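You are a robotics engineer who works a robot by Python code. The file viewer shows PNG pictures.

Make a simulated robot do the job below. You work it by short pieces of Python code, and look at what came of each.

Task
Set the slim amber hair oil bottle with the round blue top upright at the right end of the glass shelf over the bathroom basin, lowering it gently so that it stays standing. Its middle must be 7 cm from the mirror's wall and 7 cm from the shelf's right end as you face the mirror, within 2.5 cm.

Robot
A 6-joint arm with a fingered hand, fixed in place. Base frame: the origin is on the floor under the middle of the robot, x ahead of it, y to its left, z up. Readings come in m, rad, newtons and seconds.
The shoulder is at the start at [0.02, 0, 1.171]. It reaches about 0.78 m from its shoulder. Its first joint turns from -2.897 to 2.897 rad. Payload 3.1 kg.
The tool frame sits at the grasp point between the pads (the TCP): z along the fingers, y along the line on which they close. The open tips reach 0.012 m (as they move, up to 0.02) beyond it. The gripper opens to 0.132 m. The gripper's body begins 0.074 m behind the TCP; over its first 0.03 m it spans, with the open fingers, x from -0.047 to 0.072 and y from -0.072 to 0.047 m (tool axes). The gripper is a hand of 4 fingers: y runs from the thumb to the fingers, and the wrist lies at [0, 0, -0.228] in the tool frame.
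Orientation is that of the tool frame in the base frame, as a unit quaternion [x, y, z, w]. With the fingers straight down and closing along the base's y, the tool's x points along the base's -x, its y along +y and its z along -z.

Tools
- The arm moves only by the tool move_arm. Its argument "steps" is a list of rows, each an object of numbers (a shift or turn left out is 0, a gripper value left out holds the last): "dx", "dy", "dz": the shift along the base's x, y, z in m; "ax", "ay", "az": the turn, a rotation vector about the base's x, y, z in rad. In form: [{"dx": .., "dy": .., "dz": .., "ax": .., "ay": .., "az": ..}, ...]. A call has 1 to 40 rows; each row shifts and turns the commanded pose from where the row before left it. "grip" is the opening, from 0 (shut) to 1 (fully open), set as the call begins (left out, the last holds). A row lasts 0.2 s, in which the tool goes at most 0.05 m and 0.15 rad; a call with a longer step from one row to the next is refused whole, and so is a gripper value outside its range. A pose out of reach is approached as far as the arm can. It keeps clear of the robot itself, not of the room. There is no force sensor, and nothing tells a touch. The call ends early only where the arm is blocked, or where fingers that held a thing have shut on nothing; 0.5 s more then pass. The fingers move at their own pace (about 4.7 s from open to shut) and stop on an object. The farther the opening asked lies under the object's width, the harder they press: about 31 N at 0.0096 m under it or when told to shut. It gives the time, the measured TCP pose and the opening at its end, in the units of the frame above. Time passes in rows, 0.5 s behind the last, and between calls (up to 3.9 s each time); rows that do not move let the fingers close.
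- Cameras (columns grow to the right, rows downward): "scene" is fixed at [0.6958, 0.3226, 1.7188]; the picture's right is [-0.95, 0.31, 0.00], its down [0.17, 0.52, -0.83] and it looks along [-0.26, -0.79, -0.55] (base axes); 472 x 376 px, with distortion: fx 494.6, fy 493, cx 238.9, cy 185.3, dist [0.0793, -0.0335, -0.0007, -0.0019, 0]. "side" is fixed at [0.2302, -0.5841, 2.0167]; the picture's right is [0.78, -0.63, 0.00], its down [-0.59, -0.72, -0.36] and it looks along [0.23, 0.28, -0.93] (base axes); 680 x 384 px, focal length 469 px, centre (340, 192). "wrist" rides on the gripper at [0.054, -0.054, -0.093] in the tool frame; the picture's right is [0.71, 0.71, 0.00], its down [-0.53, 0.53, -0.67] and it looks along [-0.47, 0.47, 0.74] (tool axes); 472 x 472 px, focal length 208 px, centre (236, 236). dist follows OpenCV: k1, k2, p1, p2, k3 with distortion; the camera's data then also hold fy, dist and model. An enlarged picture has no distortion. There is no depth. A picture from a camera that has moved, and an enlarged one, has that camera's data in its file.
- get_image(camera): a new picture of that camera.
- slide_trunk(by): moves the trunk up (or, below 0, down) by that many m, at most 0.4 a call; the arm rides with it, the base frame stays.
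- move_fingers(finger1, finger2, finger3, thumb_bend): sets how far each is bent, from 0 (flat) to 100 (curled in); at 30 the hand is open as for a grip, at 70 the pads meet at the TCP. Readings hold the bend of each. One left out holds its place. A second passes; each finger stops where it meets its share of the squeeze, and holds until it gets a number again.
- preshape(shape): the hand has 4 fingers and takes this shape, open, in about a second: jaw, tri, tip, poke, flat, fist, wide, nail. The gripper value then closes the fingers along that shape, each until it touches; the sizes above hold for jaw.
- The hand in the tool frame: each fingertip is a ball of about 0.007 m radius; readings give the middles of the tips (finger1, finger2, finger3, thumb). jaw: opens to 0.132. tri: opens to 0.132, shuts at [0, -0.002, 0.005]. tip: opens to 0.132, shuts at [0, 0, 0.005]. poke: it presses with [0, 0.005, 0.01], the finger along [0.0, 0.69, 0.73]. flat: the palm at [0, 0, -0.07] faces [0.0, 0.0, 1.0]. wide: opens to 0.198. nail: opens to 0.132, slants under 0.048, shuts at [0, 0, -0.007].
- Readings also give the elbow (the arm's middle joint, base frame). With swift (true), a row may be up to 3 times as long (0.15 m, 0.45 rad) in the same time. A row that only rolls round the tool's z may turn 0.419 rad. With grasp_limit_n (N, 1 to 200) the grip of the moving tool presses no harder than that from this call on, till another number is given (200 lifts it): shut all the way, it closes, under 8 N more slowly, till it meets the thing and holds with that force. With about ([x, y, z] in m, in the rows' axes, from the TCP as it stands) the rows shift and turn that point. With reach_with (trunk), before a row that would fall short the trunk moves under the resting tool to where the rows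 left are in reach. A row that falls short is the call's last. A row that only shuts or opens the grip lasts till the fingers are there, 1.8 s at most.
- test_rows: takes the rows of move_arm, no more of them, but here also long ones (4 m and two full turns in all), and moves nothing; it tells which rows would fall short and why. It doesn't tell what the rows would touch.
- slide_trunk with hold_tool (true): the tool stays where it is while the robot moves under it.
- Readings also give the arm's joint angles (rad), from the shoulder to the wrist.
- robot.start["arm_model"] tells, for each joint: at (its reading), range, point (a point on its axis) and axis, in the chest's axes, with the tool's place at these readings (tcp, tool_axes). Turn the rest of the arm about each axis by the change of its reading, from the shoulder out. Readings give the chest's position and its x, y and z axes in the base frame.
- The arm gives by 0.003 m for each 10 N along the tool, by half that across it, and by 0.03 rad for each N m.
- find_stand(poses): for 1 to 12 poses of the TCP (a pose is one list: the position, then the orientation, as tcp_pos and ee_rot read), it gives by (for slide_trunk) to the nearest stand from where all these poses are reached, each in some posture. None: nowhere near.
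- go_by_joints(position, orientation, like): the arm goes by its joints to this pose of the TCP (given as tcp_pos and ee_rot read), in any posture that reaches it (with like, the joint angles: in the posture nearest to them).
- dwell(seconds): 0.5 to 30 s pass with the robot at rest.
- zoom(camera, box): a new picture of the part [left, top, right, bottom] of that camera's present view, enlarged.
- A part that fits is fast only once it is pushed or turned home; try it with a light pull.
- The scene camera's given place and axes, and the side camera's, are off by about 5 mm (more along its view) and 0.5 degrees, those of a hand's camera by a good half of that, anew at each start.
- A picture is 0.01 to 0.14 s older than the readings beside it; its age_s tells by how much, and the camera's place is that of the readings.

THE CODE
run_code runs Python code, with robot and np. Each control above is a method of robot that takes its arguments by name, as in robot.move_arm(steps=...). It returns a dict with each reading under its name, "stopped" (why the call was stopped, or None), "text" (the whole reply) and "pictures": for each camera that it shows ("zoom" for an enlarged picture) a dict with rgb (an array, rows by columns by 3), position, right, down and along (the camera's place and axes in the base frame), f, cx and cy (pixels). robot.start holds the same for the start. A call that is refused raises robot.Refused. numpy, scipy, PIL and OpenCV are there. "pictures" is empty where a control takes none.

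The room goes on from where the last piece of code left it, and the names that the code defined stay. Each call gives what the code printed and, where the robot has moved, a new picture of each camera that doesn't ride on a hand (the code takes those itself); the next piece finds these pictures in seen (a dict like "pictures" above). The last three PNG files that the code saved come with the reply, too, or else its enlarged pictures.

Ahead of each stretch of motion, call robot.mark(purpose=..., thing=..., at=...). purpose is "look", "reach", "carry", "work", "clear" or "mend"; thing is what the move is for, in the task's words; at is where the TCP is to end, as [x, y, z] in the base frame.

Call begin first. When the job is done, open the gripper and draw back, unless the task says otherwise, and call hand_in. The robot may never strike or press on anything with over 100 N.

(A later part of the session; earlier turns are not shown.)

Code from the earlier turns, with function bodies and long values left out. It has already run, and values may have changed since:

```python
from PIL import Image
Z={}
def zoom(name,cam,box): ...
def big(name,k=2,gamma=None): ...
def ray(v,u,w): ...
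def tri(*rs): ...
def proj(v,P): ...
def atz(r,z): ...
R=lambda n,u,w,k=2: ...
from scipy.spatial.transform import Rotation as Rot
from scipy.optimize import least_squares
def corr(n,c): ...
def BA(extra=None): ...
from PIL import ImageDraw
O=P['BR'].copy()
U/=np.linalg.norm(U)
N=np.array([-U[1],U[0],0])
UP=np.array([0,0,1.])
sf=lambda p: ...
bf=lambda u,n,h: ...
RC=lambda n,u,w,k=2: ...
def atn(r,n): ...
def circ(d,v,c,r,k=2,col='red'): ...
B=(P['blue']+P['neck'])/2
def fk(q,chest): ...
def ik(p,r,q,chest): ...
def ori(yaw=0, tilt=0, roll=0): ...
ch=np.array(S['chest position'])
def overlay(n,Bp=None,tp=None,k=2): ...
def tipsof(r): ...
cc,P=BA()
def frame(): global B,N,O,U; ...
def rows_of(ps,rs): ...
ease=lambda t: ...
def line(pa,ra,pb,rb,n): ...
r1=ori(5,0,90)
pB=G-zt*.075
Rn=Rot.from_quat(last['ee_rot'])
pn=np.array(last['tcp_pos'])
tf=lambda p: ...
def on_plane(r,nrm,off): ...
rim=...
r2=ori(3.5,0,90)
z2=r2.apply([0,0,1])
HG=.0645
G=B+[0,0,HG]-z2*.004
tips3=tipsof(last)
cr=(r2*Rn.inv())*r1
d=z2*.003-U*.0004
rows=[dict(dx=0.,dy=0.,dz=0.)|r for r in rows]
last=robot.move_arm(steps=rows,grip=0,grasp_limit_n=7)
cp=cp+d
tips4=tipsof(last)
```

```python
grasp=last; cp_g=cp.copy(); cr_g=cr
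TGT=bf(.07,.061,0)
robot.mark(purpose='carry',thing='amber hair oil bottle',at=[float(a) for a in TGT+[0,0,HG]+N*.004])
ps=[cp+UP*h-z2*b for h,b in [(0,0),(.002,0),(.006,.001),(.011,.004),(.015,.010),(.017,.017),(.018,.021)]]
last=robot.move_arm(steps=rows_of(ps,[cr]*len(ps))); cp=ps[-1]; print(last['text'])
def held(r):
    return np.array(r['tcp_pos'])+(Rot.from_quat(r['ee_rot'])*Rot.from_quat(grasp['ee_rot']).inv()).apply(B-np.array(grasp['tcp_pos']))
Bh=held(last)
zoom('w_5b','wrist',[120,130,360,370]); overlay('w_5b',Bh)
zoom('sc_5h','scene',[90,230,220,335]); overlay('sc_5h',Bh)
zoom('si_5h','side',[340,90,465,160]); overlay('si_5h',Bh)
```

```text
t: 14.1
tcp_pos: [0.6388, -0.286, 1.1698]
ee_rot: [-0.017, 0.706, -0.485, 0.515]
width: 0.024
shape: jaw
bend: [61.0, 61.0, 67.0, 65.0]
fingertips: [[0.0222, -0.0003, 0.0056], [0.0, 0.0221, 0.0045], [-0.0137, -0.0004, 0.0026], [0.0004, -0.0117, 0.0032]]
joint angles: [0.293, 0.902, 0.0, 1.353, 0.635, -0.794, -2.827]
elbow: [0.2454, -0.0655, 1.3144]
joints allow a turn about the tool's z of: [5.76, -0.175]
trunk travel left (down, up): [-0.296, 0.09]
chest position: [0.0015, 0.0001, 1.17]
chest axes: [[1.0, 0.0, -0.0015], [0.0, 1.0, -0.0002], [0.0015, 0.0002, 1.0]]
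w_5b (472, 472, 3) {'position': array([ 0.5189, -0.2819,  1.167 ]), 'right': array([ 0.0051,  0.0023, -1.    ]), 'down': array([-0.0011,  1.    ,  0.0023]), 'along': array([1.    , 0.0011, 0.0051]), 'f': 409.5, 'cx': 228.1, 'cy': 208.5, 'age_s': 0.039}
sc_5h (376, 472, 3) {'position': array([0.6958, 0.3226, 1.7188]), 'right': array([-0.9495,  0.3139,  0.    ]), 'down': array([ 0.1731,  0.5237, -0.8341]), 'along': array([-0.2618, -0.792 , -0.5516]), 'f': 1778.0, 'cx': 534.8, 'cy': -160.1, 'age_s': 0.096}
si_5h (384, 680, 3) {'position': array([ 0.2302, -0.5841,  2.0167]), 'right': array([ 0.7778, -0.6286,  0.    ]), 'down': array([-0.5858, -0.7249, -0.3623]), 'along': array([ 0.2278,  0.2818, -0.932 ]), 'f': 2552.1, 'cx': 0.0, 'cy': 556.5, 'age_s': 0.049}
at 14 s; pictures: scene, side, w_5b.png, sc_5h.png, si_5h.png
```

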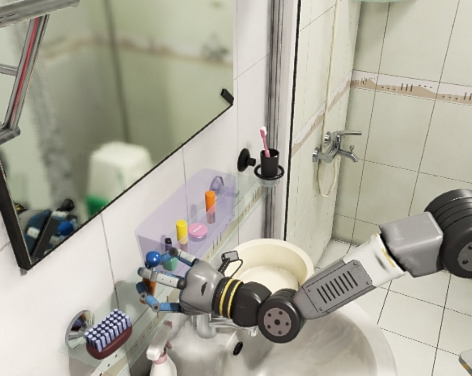

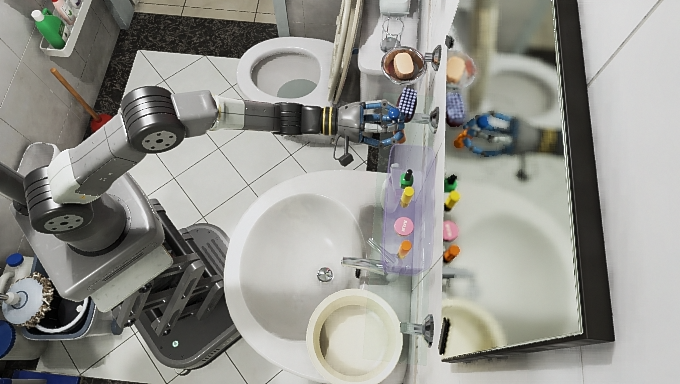

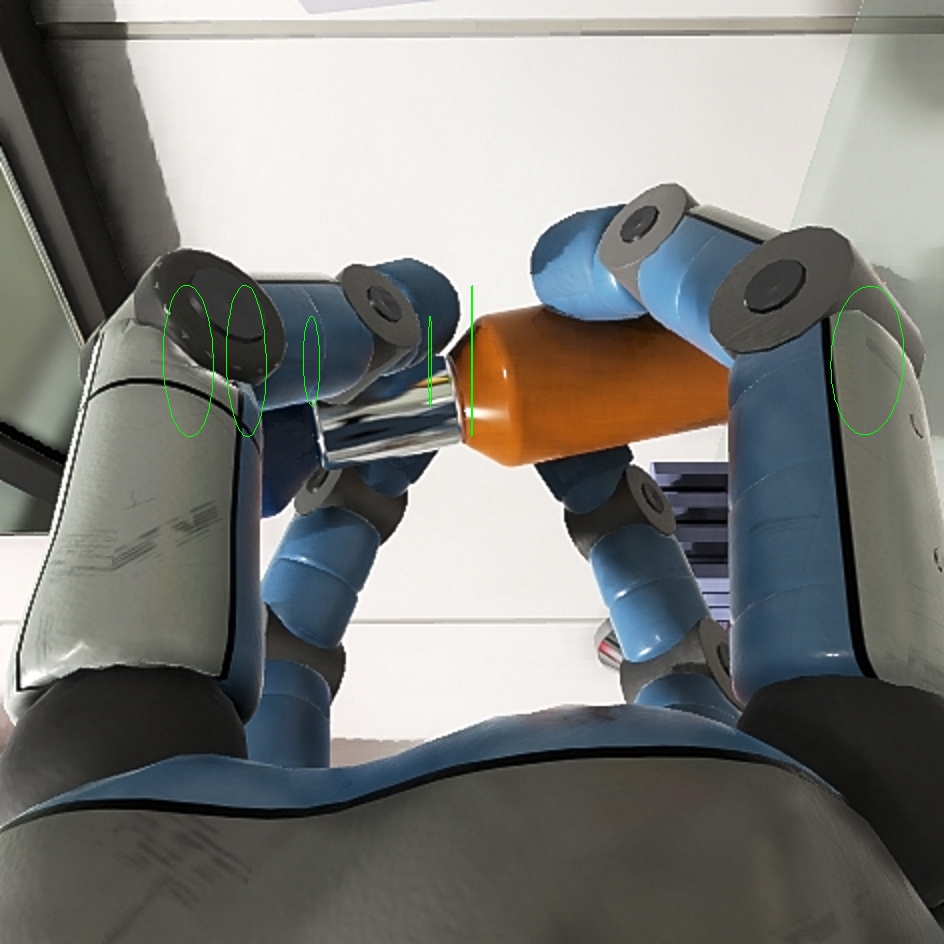

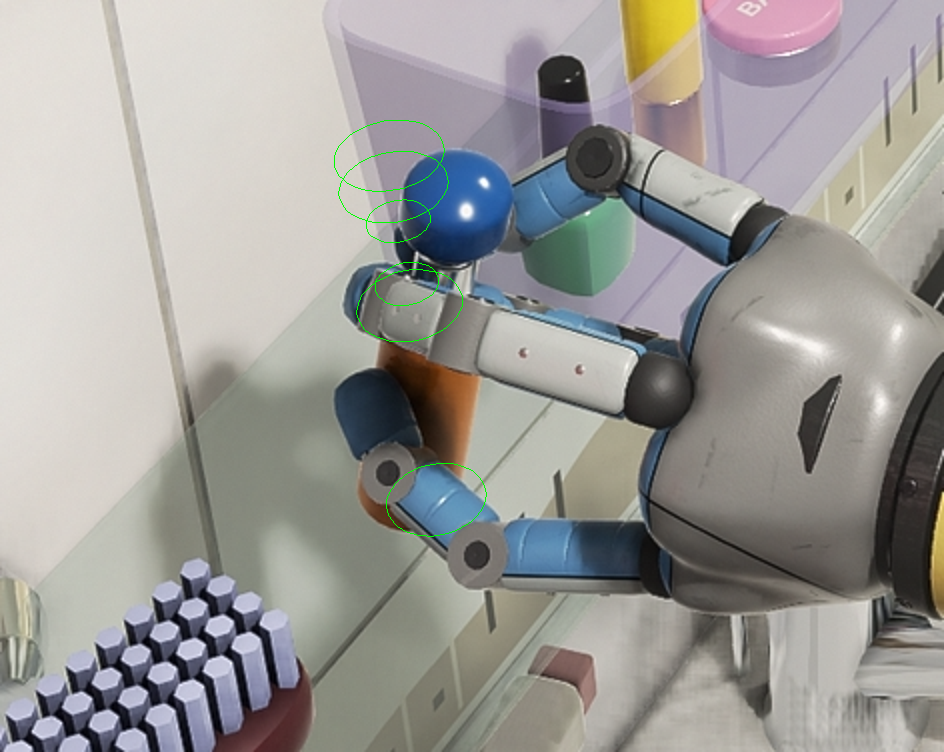

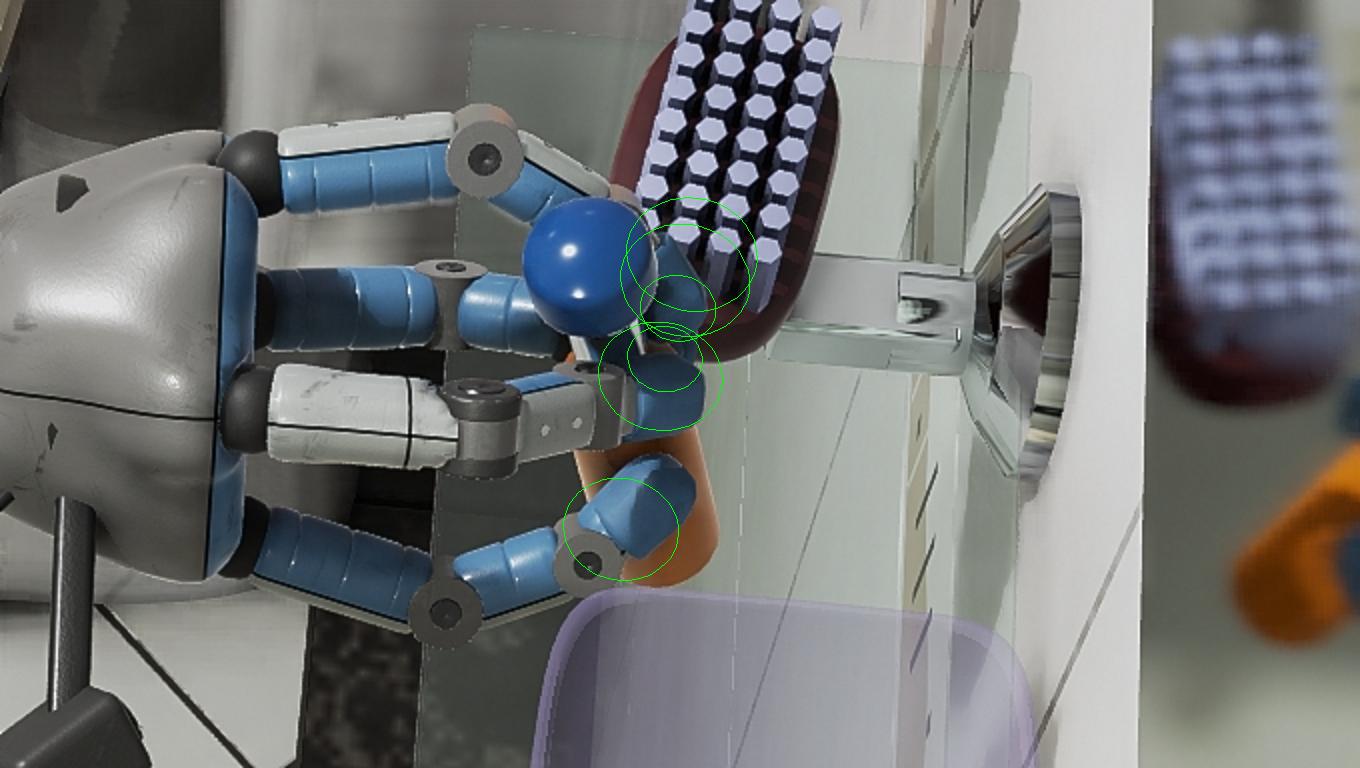

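```python
g=robot.get_image(camera='wrist'); print(g['text'], {k:v for k,v in g.items() if k not in('pictures','text')})
zoom('w_6b','wrist',[120,130,360,370]); big('w_6b')
zoom('sc_6h','scene',[90,230,220,335]); big('sc_6h')
zoom('si_6h','side',[340,90,465,160]); big('si_6h')
for a,b in (('w_5b','w_6b'),('sc_5h','sc_6h'),('si_5h','si_6h')):
    print(np.abs(Z[a]['rgb'].astype(int)-Z[b]['rgb']).mean())
```

```text
taken {'stopped': None, 'taken': ''}
w_6b (472, 472, 3) {'position': array([ 0.5189, -0.2819,  1.167 ]), 'right': array([ 0.0051,  0.0023, -1.    ]), 'down': array([-0.0011,  1.    ,  0.0023]), 'along': array([1.    , 0.0011, 0.0051]), 'f': 409.5, 'cx': 228.1, 'cy': 208.5, 'age_s': 0.039}
sc_6h (376, 472, 3) {'position': array([0.6958, 0.3226, 1.7188]), 'right': array([-0.9495,  0.3139,  0.    ]), 'down': array([ 0.1731,  0.5237, -0.8341]), 'along': array([-0.2618, -0.792 , -0.5516]), 'f': 1778.0, 'cx': 534.8, 'cy': -160.1, 'age_s': 0.096}
si_6h (384, 680, 3) {'position': array([ 0.2302, -0.5841,  2.0167]), 'right': array([ 0.7778, -0.6286,  0.    ]), 'down': array([-0.5858, -0.7249, -0.3623]), 'along': array([ 0.2278,  0.2818, -0.932 ]), 'f': 2552.1, 'cx': 0.0, 'cy': 556.5, 'age_s': 0.049}
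1.0304315689935841
0.8437762952277919
0.7987630208333333
at 14 s; pictures: w_6b.png, sc_6h.png, si_6h.png
```

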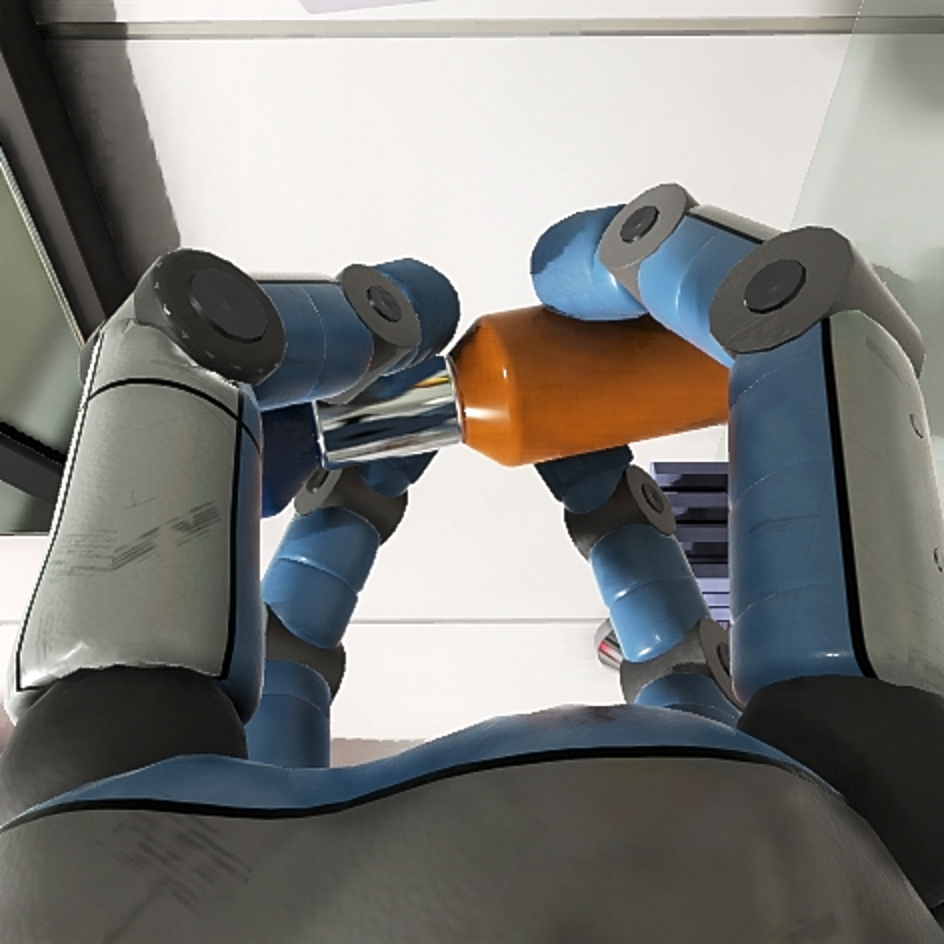

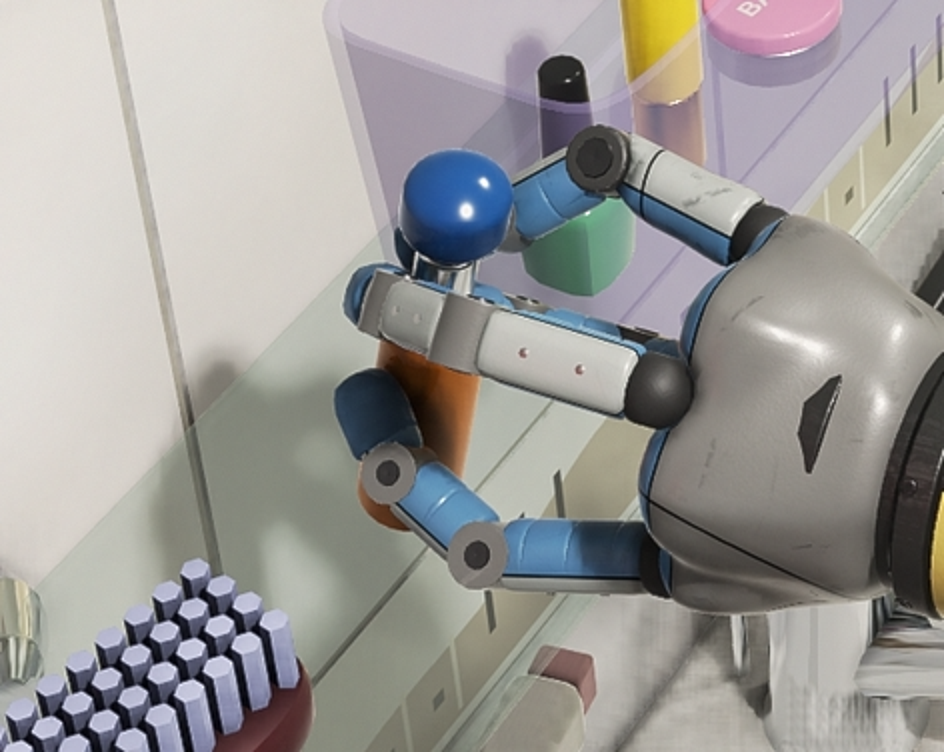

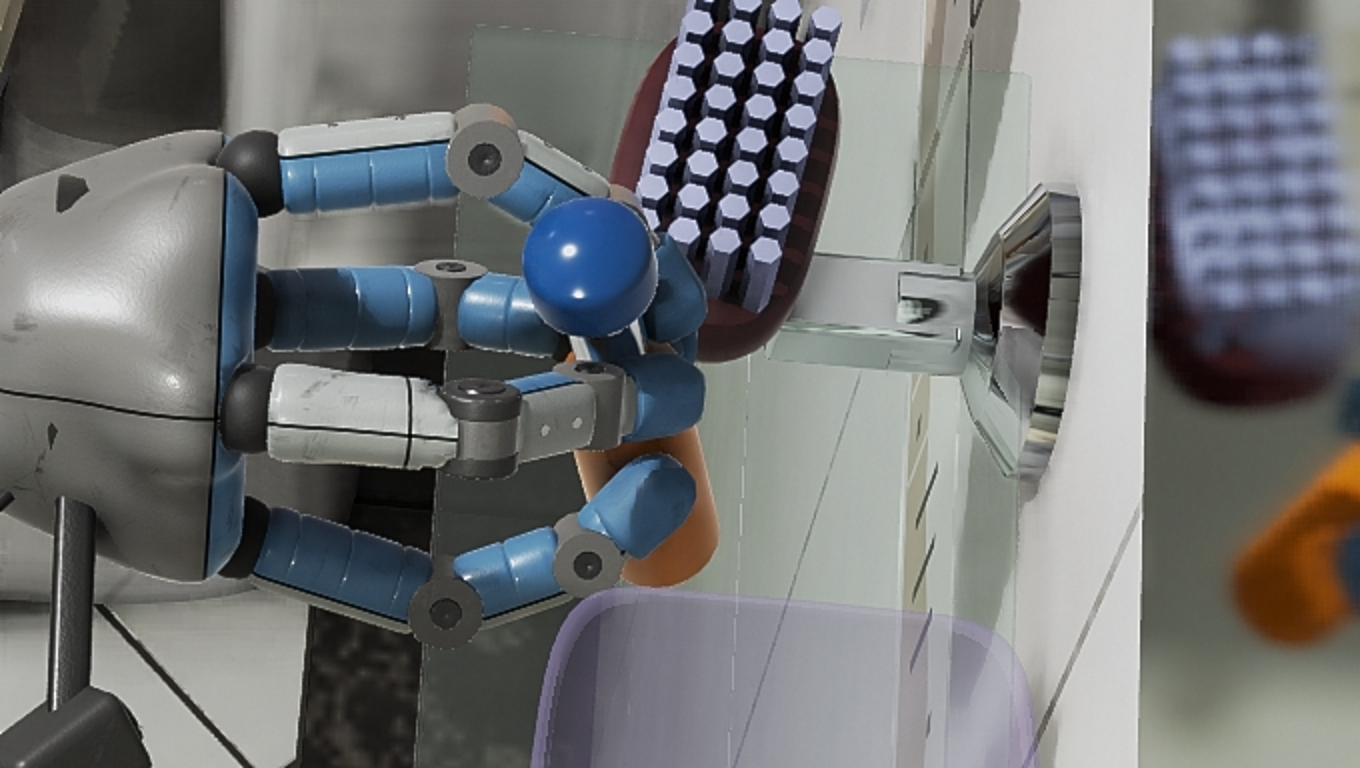

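```python
PROF=[(0.0,.0105),(0.0015,.0115),(.063,.0115),(.070,.0068),(.090,.0068),(.098,.0117),(.107,.0117),(.112,.006)]
def axis_frame(a):
    a=a/np.linalg.norm(a); e1=np.cross(a,N); e1/=np.linalg.norm(e1); return a,e1,np.cross(a,e1)
def draw_b(n,b,a,k=2):
    a,e1,e2=axis_frame(a); v=corr(n,cc)
    im=Image.fromarray(Z[n]['rgb']); im=im.resize((im.width*k,im.height*k),Image.BICUBIC); d=ImageDraw.Draw(im)
    for h,r in PROF[1:]:
        d.line([tuple(k*proj(v,b+a*h+r*(np.cos(t)*e1+np.sin(t)*e2))) for t in np.linspace(0,2*np.pi,50)],fill='lime')
    im.save(n+'.png')
def fit_b(pts,edges,b0):
    # pts: (pic,u,v,h,sigma m) on the axis; edges: (pic,u,v,radius) silhouette points
    def f(x):
        b=x[:3]; a=UP+x[3]*U+x[4]*N; a/=np.linalg.norm(a); r=[]
        for n,u,v,h,s in pts:
            p,d=RC(n,u,v); r+=list(np.cross(b+a*h-p,d)/s)
        for n,u,v,rad in edges:
            p,d=RC(n,u,v); m=np.cross(a,d); m/=np.linalg.norm(m); r.append((abs((p-b)@m)-rad)/.0005)
        return r
    s=least_squares(f,b0,x_scale=.01); a=UP+s.x[3]*U+s.x[4]*N
    print('base',sf(s.x[:3]),'lean u,n deg',np.degrees(np.arctan(s.x[3:])),'res',np.round(s.fun,1)); return s.x[:3],a/np.linalg.norm(a)
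b6,a6=fit_b([('sc_6h',456,207,.1026,.0007),('si_6h',590,266,.1026,.0007),('w_6b',455,400,.070,.0007),('w_6b',320,434,.090,.001)],
   [('w_6b',490,313,.0115),('w_6b',520,465,.0115),('w_6b',720,424,.0115),('si_6h',700,440,.0115),('si_6h',718,515,.0115),('si_6h',578,462,.0115),('sc_6h',479,380,.0115),('sc_6h',464,470,.0115),('sc_6h',379,350,.0115)],np.r_[Bh-N*.01,0,.25])
Rn=Rot.from_quat(last['ee_rot']); pn=np.array(last['tcp_pos'])
b_t=Rn.inv().apply(b6-pn); a_t=Rn.inv().apply(a6); print(b_t,a_t)
for t in last['fingertips']:
    d=np.array(t)-b_t; h=d@a_t; rr=Rn.apply(d-h*a_t); print('h',round(h,4),'radial u,n',round(rr@U,4),round(rr@N,4),'dist',round(np.linalg.norm(rr),4))
for n in ('w_6b','sc_6h','si_6h'): draw_b(n,b6,a6)
```

```text
base [0.4565 0.0737 0.0181] lean u,n deg [ 0.951  14.7243] res [-1.5  0.2 -0.1  0.8 -0.   0.4  0.   1.1 -0.2 -0.2  0.6  1.   0.5 -0.
  0.3  0.5  0.6  0.9 -0.2  0.7  0.6]
[0.0487 0.045  0.0133] [-0.709  -0.659  -0.2512]
h 0.0506 radial u,n -0.0148 -0.0058 dist 0.0161
h 0.0518 radial u,n 0.0166 -0.0034 dist 0.0169
h 0.0768 radial u,n 0.0097 -0.0081 dist 0.0128
h 0.0741 radial u,n -0.0082 -0.009 dist 0.0124
at 14 s; pictures: w_6b.png, sc_6h.png, si_6h.png
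```

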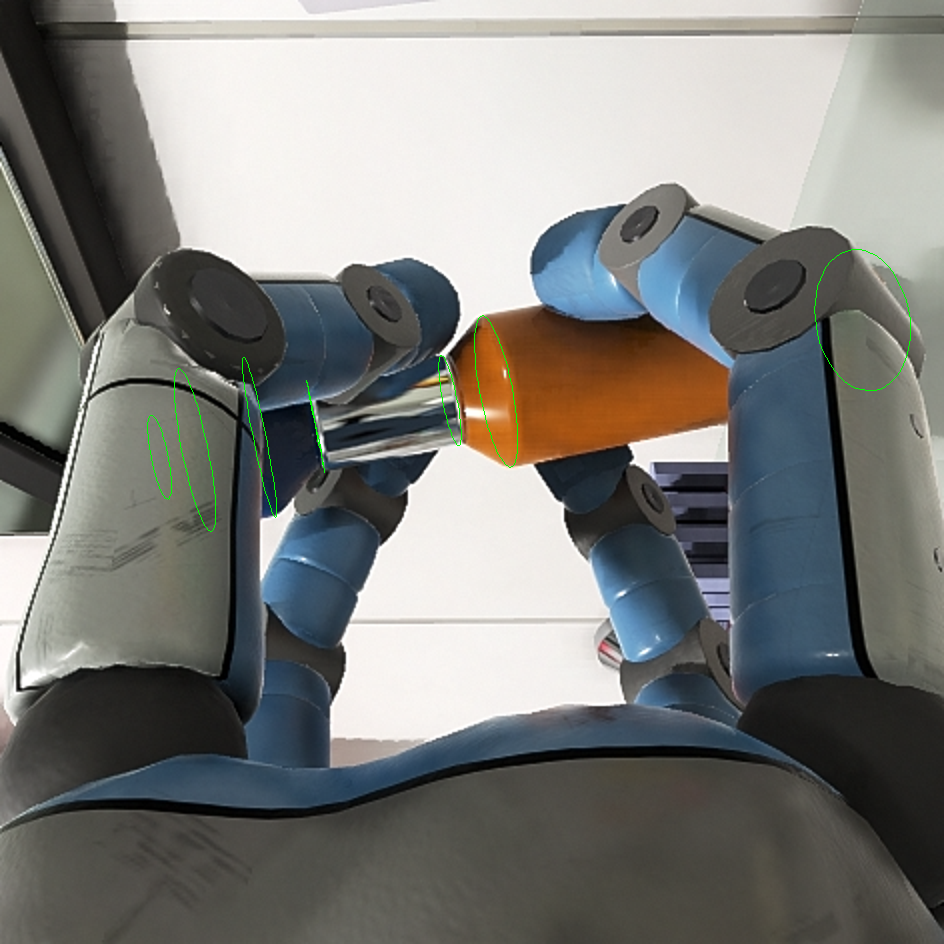

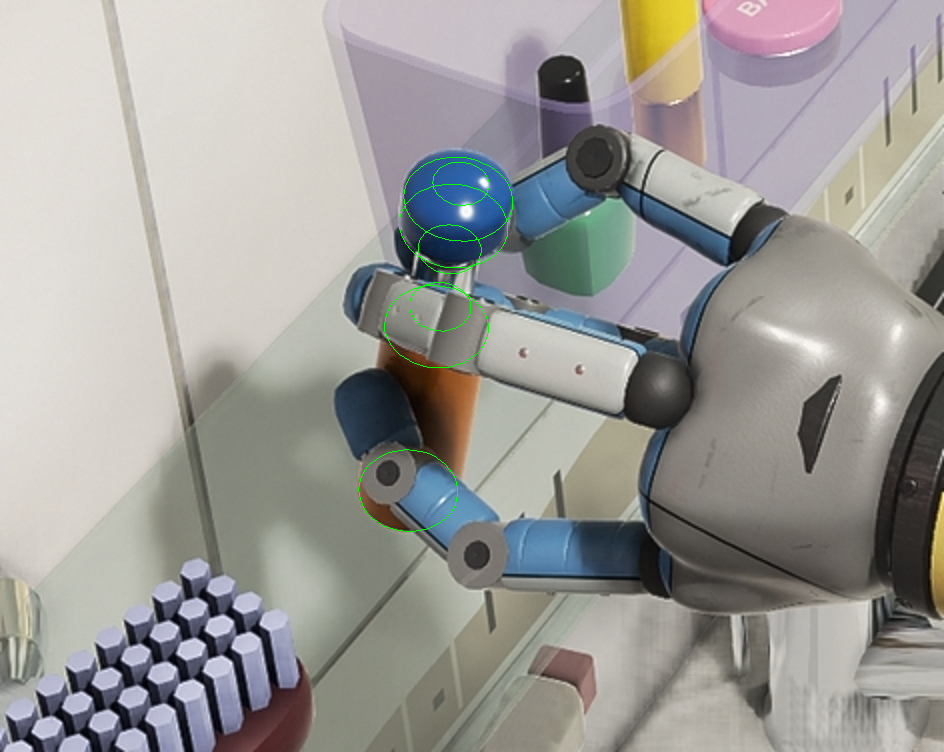

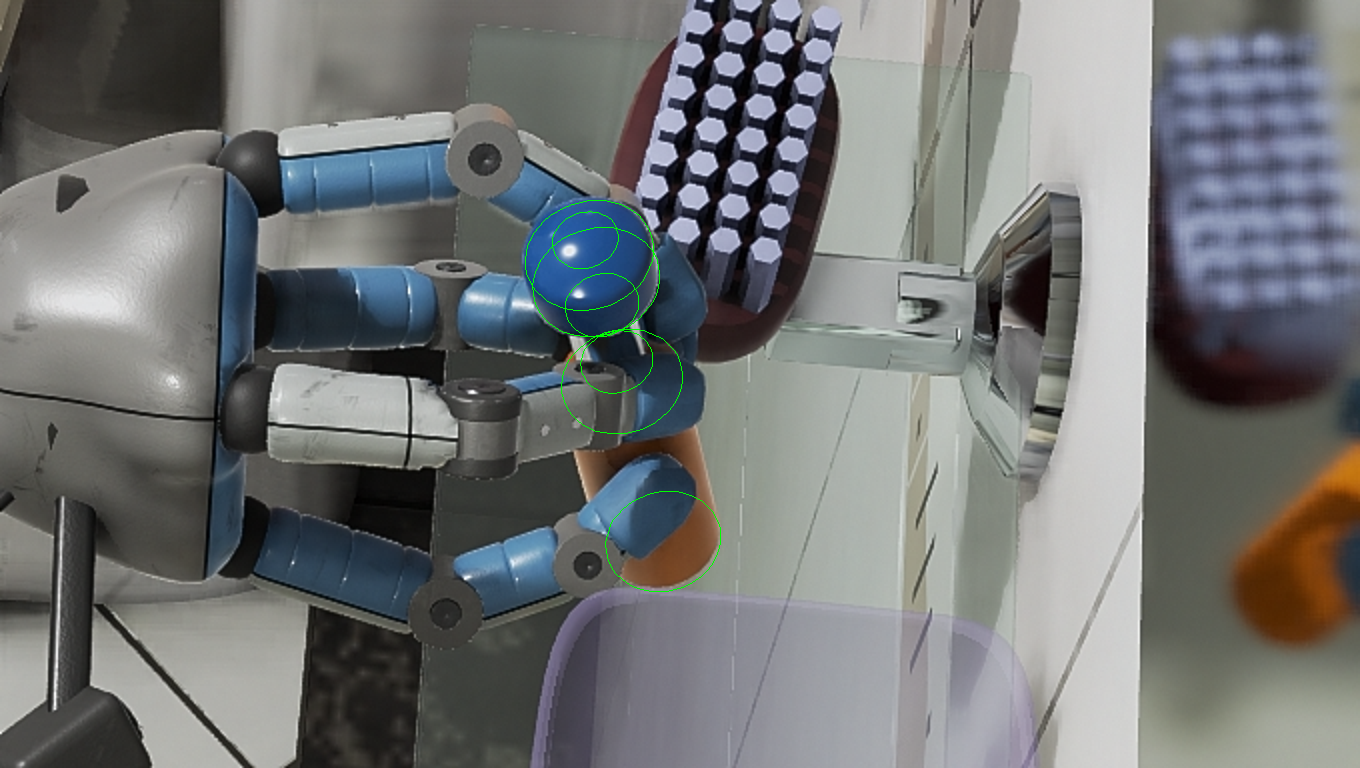

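```python
last=robot.dwell(seconds=1.0); print(last['text'])
zoom('w_7b','wrist',[120,130,360,370]); draw_b('w_7b',b6,a6)
zoom('si_7h','side',[340,90,465,160]); draw_b('si_7h',b6,a6)
def blue_c(n,box):
    a=Z[n]['rgb'].astype(float); m=(a[...,2]>1.45*a[...,1])&(a[...,2]>2.2*a[...,0])
    mm=np.zeros_like(m); mm[box[1]:box[3],box[0]:box[2]]=1; y,x=np.nonzero(m&mm); return x.min(),y.min(),x.mean(),y.mean()
def amber(n):
    a=Z[n]['rgb'].astype(float); m=(a[...,0]>1.5*a[...,1])&(a[...,0]>3*a[...,2])&(a[...,0]>50); y,x=np.nonzero(m); return len(x),x.mean(),y.mean()
print(amber('w_6b'),amber('w_7b'))
```

```text
t: 15.1
tcp_pos: [0.6388, -0.286, 1.1696]
ee_rot: [-0.017, 0.706, -0.485, 0.515]
width: 0.0245
shape: jaw
bend: [61.0, 61.0, 67.0, 65.0]
fingertips: [[0.0228, 0.0, 0.0035], [0.0, 0.0221, 0.0045], [-0.0133, -0.0003, 0.0027], [0.0004, -0.0117, 0.0032]]
joint angles: [0.293, 0.904, 0.0, 1.353, 0.635, -0.794, -2.827]
elbow: [0.2454, -0.0655, 1.3144]
trunk travel left (down, up): [-0.296, 0.09]
chest position: [0.0015, 0.0002, 1.17]
chest axes: [[1.0, 0.0, -0.0015], [0.0, 1.0, -0.0002], [0.0015, 0.0002, 1.0]]
w_7b (472, 472, 3) {'position': array([ 0.5189, -0.2819,  1.1668]), 'right': array([ 0.0048,  0.0023, -1.    ]), 'down': array([-0.001 ,  1.    ,  0.0023]), 'along': array([1.    , 0.0009, 0.0048]), 'f': 409.5, 'cx': 228.1, 'cy': 208.5, 'age_s': 0.04}
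si_7h (384, 680, 3) {'position': array([ 0.2302, -0.5841,  2.0167]), 'right': array([ 0.7778, -0.6286,  0.    ]), 'down': array([-0.5858, -0.7249, -0.3623]), 'along': array([ 0.2278,  0.2818, -0.932 ]), 'f': 2552.1, 'cx': 0.0, 'cy': 556.5, 'age_s': 0.05}
(7094, np.float64(290.7875669579927), np.float64(194.08937129968987)) (7207, np.float64(290.6689329818232), np.float64(194.75884556681004))
at 15 s; pictures: scene, side, w_7b.png, si_7h.png
```

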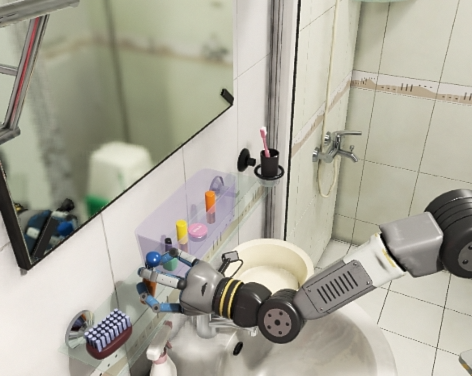

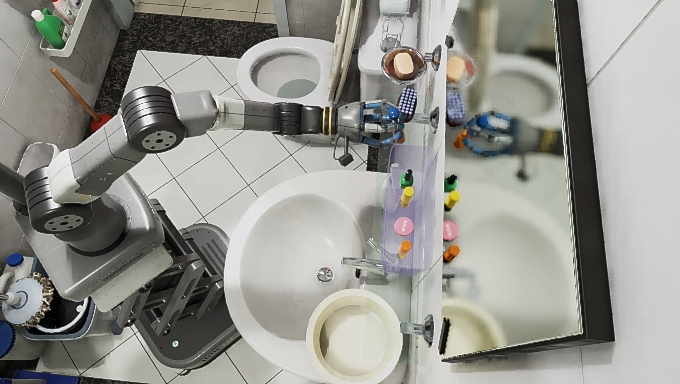

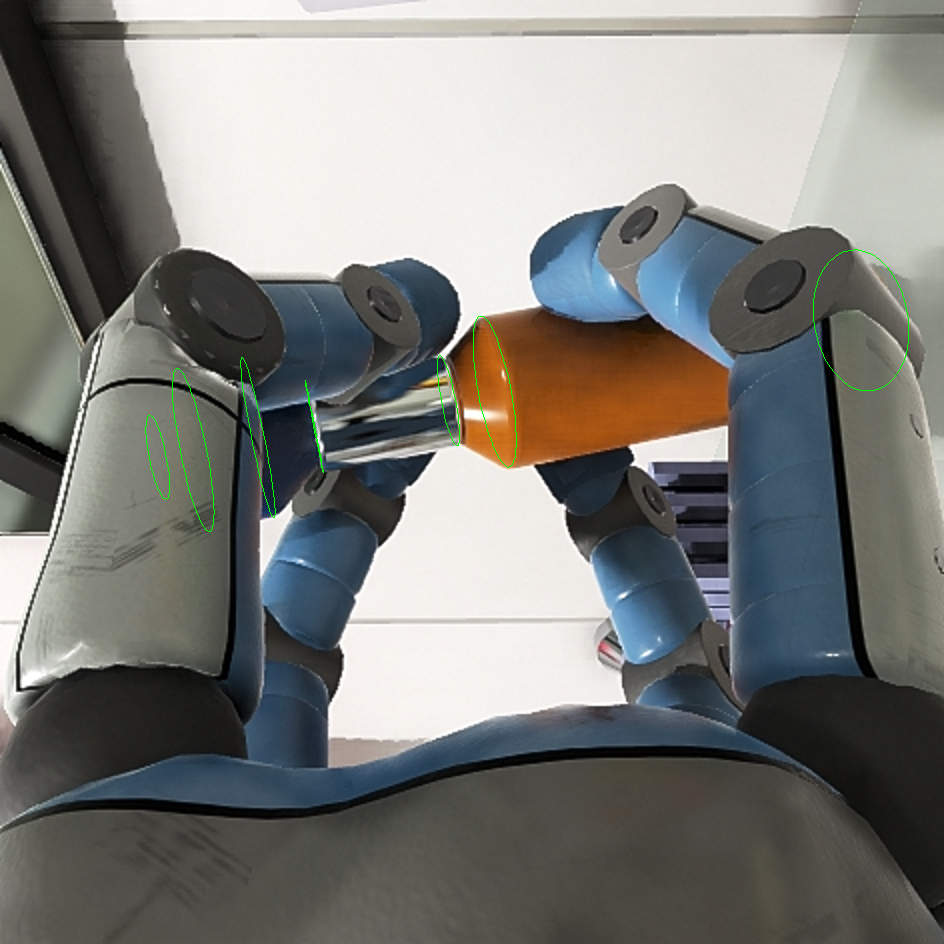

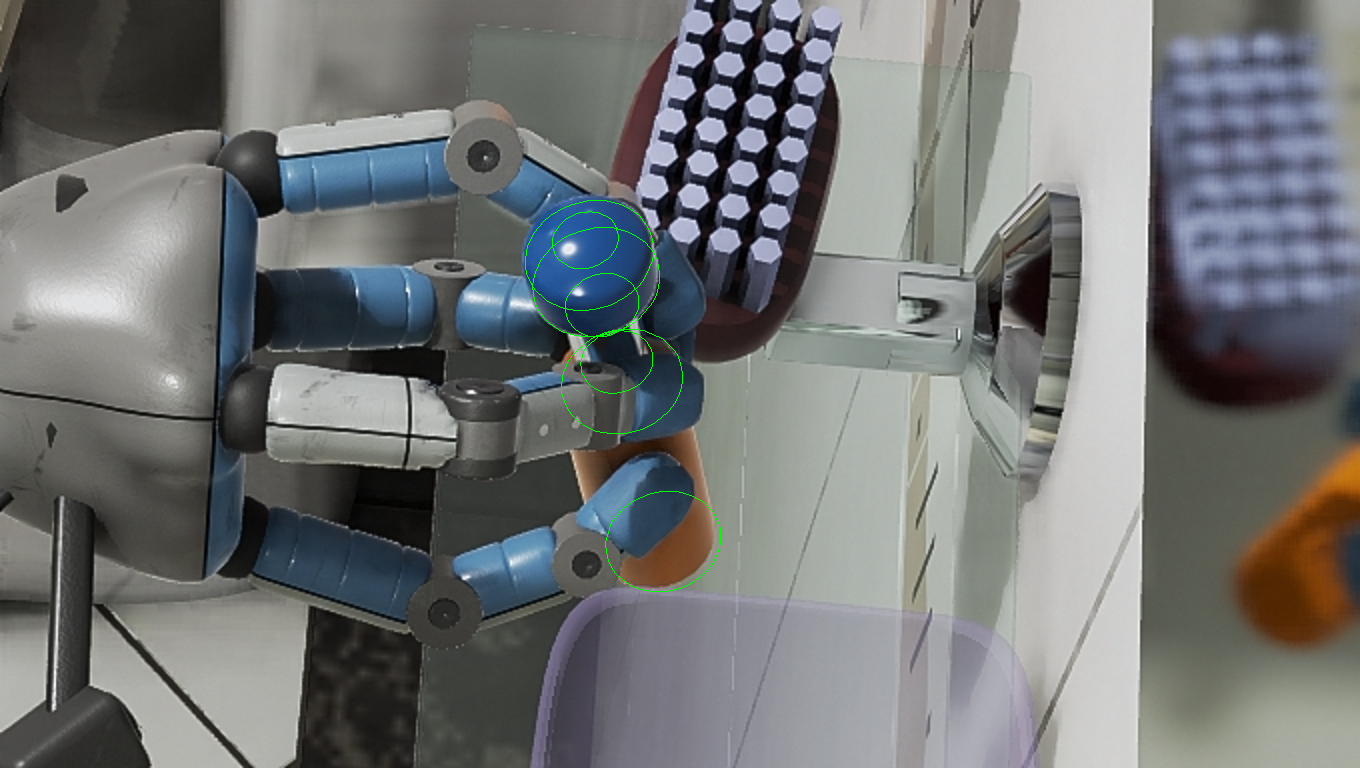

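```python
def edge_rows(n,cols):
    a=Z[n]['rgb'].astype(float); s=(a[...,0]-a[...,2])/(a[...,0]+a[...,2]+1); out=[]
    for c in cols:
        v=s[:,c-2:c+3].mean(1); i=np.nonzero(v>.4)[0].max(); out.append(round(i+(v[i]-.4)/(v[i]-v[i+1]),2))
    return out
zoom('w_7z','wrist',[200,175,310,285]); big('w_7z')
last=robot.dwell(seconds=1.0); print(last['text'])
zoom('w_8b','wrist',[120,130,360,370]); zoom('w_8z','wrist',[200,175,310,285]); big('w_8z')
for n in ('w_5b','w_6b','w_7b','w_8b'): print(n,edge_rows(n,[245,260,330,355]),amber(n))
for n in ('w_7z','w_8z'): print(n,edge_rows(n,[190,225,380,430]),amber(n))
```

```text
w_7z (472, 472, 3) {'position': array([ 0.5189, -0.2819,  1.1668]), 'right': array([ 0.0048,  0.0023, -1.    ]), 'down': array([-0.001 ,  1.    ,  0.0023]), 'along': array([1.    , 0.0009, 0.0048]), 'f': 893.5, 'cx': 154.5, 'cy': 261.7, 'age_s': 0.04}
t: 16.1
tcp_pos: [0.6388, -0.286, 1.1697]
ee_rot: [-0.017, 0.706, -0.485, 0.515]
width: 0.0235
shape: jaw
bend: [61.0, 61.0, 68.0, 65.0]
fingertips: [[0.0231, 0.0002, 0.0044], [0.0, 0.0221, 0.0045], [-0.012, -0.0003, 0.0025], [0.0002, -0.0114, 0.0027]]
joint angles: [0.293, 0.904, 0.0, 1.353, 0.635, -0.794, -2.827]
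elbow: [0.2454, -0.0655, 1.3144]
trunk travel left (down, up): [-0.296, 0.09]
chest position: [0.0015, 0.0002, 1.17]
chest axes: [[1.0, 0.0, -0.0015], [0.0, 1.0, -0.0002], [0.0015, 0.0002, 1.0]]
w_8b (472, 472, 3) {'position': array([ 0.5189, -0.2819,  1.1669]), 'right': array([ 0.0048,  0.0023, -1.    ]), 'down': array([-0.001 ,  1.    ,  0.0023]), 'along': array([1.    , 0.0009, 0.0048]), 'f': 409.5, 'cx': 228.1, 'cy': 208.5, 'age_s': 0.041}
w_8z (472, 472, 3) {'position': array([ 0.5189, -0.2819,  1.1669]), 'right': array([ 0.0048,  0.0023, -1.    ]), 'down': array([-0.001 ,  1.    ,  0.0023]), 'along': array([1.    , 0.0009, 0.0048]), 'f': 893.5, 'cx': 154.5, 'cy': 261.7, 'age_s': 0.041}
w_5b [np.float64(227.6), np.float64(231.12), np.float64(216.84), np.float64(211.23)] (7088, np.float64(290.7930304740406), np.float64(194.13685101580134))
w_6b [np.float64(383.01), np.float64(231.13), np.float64(216.81), np.float64(211.22)] (7094, np.float64(290.7875669579927), np.float64(194.08937129968987))
w_7b [np.float64(228.59), np.float64(231.9), np.float64(217.74), np.float64(212.36)] (7207, np.float64(290.6689329818232), np.float64(194.75884556681004))
w_8b [np.float64(227.4), np.float64(232.33), np.float64(215.91), np.float64(209.45)] (6932, np.float64(291.17325447201387), np.float64(194.65276976341605))
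w_7z [np.float64(306.55), np.float64(313.49), np.float64(282.19), np.float64(271.82)] (34412, np.float64(291.8492095780542), np.float64(232.8684470533535))
w_8z [np.float64(304.02), np.float64(315.23), np.float64(277.95), np.float64(266.58)] (33610, np.float64(292.9825349598334), np.float64(231.7759892889021))
at 16 s; pictures: scene, side, w_7z.png, w_8b.png, w_8z.png
```

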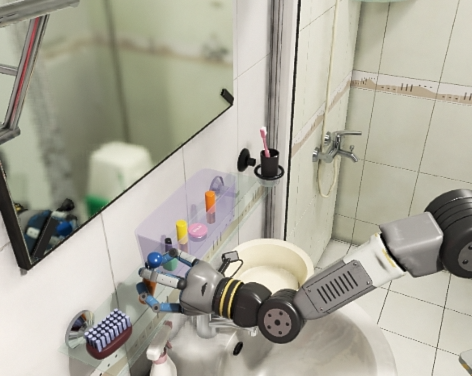

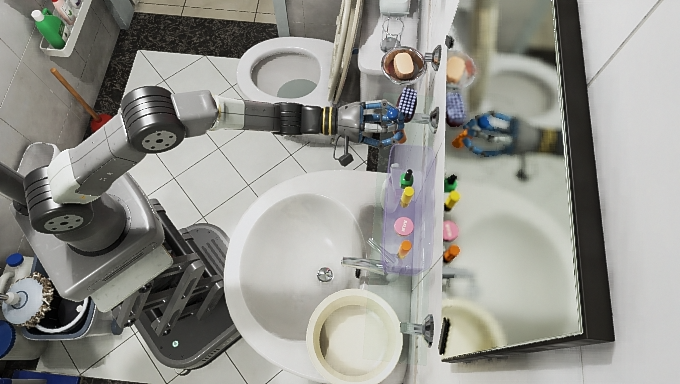

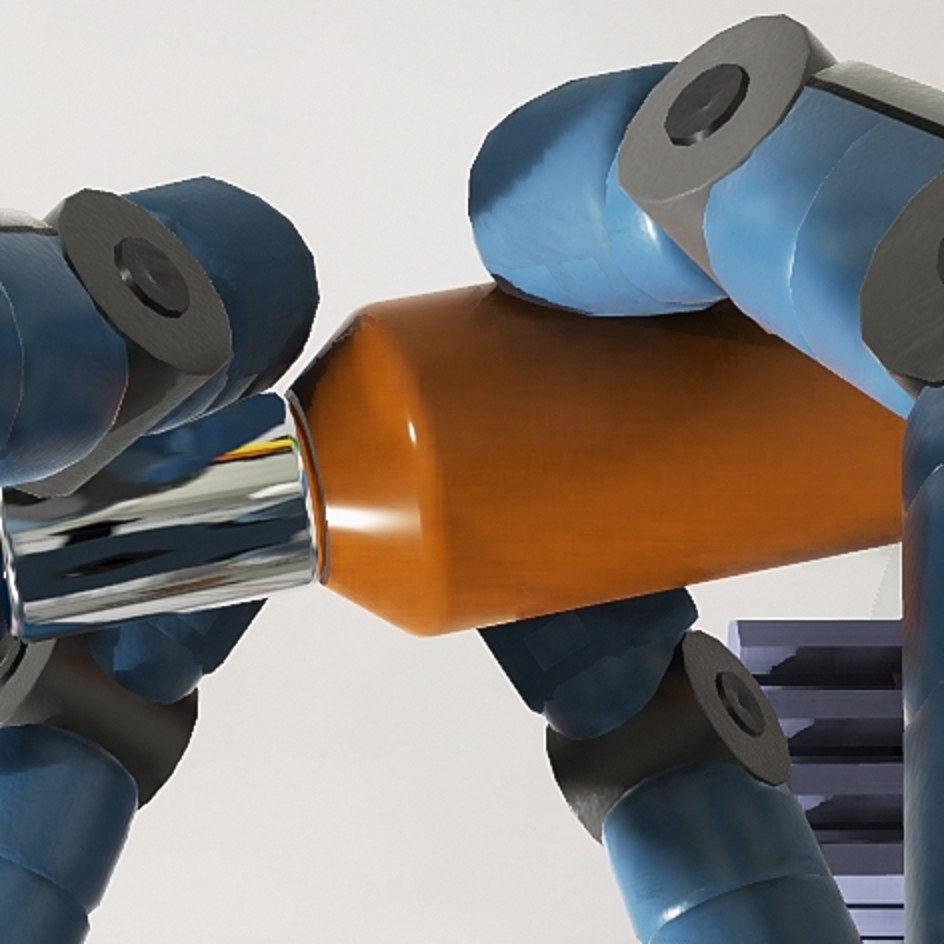

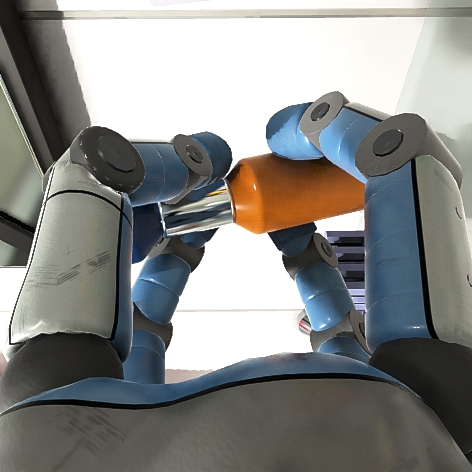

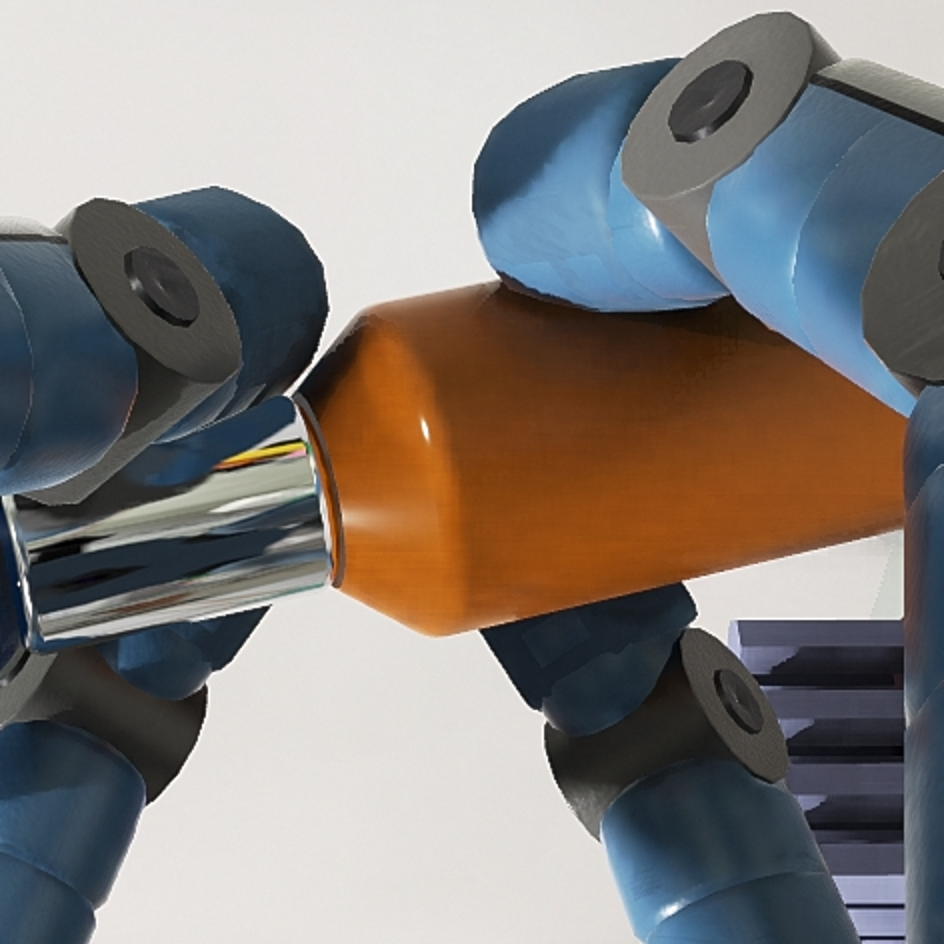

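```python
robot.mark(purpose='mend',thing='amber hair oil bottle',at=[float(a) for a in last['tcp_pos']])
last=robot.move_fingers(finger1=68,finger2=68); print(last['text'])
zoom('w_9z','wrist',[200,175,310,285])
zoom('w_9b','wrist',[120,130,360,370]); big('w_9b')
zoom('sc_9h','scene',[90,230,220,335]); big('sc_9h')
zoom('si_9h','side',[340,90,465,160]); big('si_9h')
for n in ('w_7z','w_8z','w_9z'): print(n,edge_rows(n,[190,225,300,380,430]),amber(n))
```

```text
t: 16.9
tcp_pos: [0.6388, -0.286, 1.1696]
ee_rot: [-0.017, 0.706, -0.485, 0.515]
width: 0.0108
shape: fingers
bend: [60.0, 60.0, 69.0, 65.0]
fingertips: [[0.0239, 0.0003, 0.0062], [0.0, 0.0235, 0.0058], [-0.0103, -0.0001, 0.0028], [0.0002, -0.0114, 0.0027]]
joint angles: [0.293, 0.904, 0.0, 1.353, 0.635, -0.794, -2.827]
elbow: [0.2454, -0.0655, 1.3144]
trunk travel left (down, up): [-0.296, 0.09]
chest position: [0.0015, 0.0002, 1.17]
chest axes: [[1.0, 0.0, -0.0015], [0.0, 1.0, -0.0002], [0.0015, 0.0002, 1.0]]
w_9z (472, 472, 3) {'position': array([ 0.5189, -0.2819,  1.1669]), 'right': array([ 0.0048,  0.0023, -1.    ]), 'down': array([-0.001 ,  1.    ,  0.0023]), 'along': array([1.    , 0.0009, 0.0048]), 'f': 893.5, 'cx': 154.5, 'cy': 261.7, 'age_s': 0.025}
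w_9b (472, 472, 3) {'position': array([ 0.5189, -0.2819,  1.1669]), 'right': array([ 0.0048,  0.0023, -1.    ]), 'down': array([-0.001 ,  1.    ,  0.0023]), 'along': array([1.    , 0.0009, 0.0048]), 'f': 409.5, 'cx': 228.1, 'cy': 208.5, 'age_s': 0.025}
sc_9h (376, 472, 3) {'position': array([0.6958, 0.3226, 1.7188]), 'right': array([-0.9495,  0.3139,  0.    ]), 'down': array([ 0.1731,  0.5237, -0.8341]), 'along': array([-0.2618, -0.792 , -0.5516]), 'f': 1778.0, 'cx': 534.8, 'cy': -160.1, 'age_s': 0.082}
si_9h (384, 680, 3) {'position': array([ 0.2302, -0.5841,  2.0167]), 'right': array([ 0.7778, -0.6286,  0.    ]), 'down': array([-0.5858, -0.7249, -0.3623]), 'along': array([ 0.2278,  0.2818, -0.932 ]), 'f': 2552.1, 'cx': 0.0, 'cy': 556.5, 'age_s': 0.036}
w_7z [np.float64(306.55), np.float64(313.49), np.float64(300.74), np.float64(282.19), np.float64(271.82)] (34412, np.float64(291.8492095780542), np.float64(232.8684470533535))
w_8z [np.float64(304.02), np.float64(315.23), np.float64(300.07), np.float64(277.95), np.float64(266.58)] (33610, np.float64(292.9825349598334), np.float64(231.7759892889021))
w_9z [np.float64(298.56), np.float64(314.72), np.float64(299.17), np.float64(273.57), np.float64(259.9)] (31820, np.float64(297.4624764299183), np.float64(229.61527341294783))
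at 17 s; pictures: scene, side, w_9b.png, sc_9h.png, si_9h.png
```

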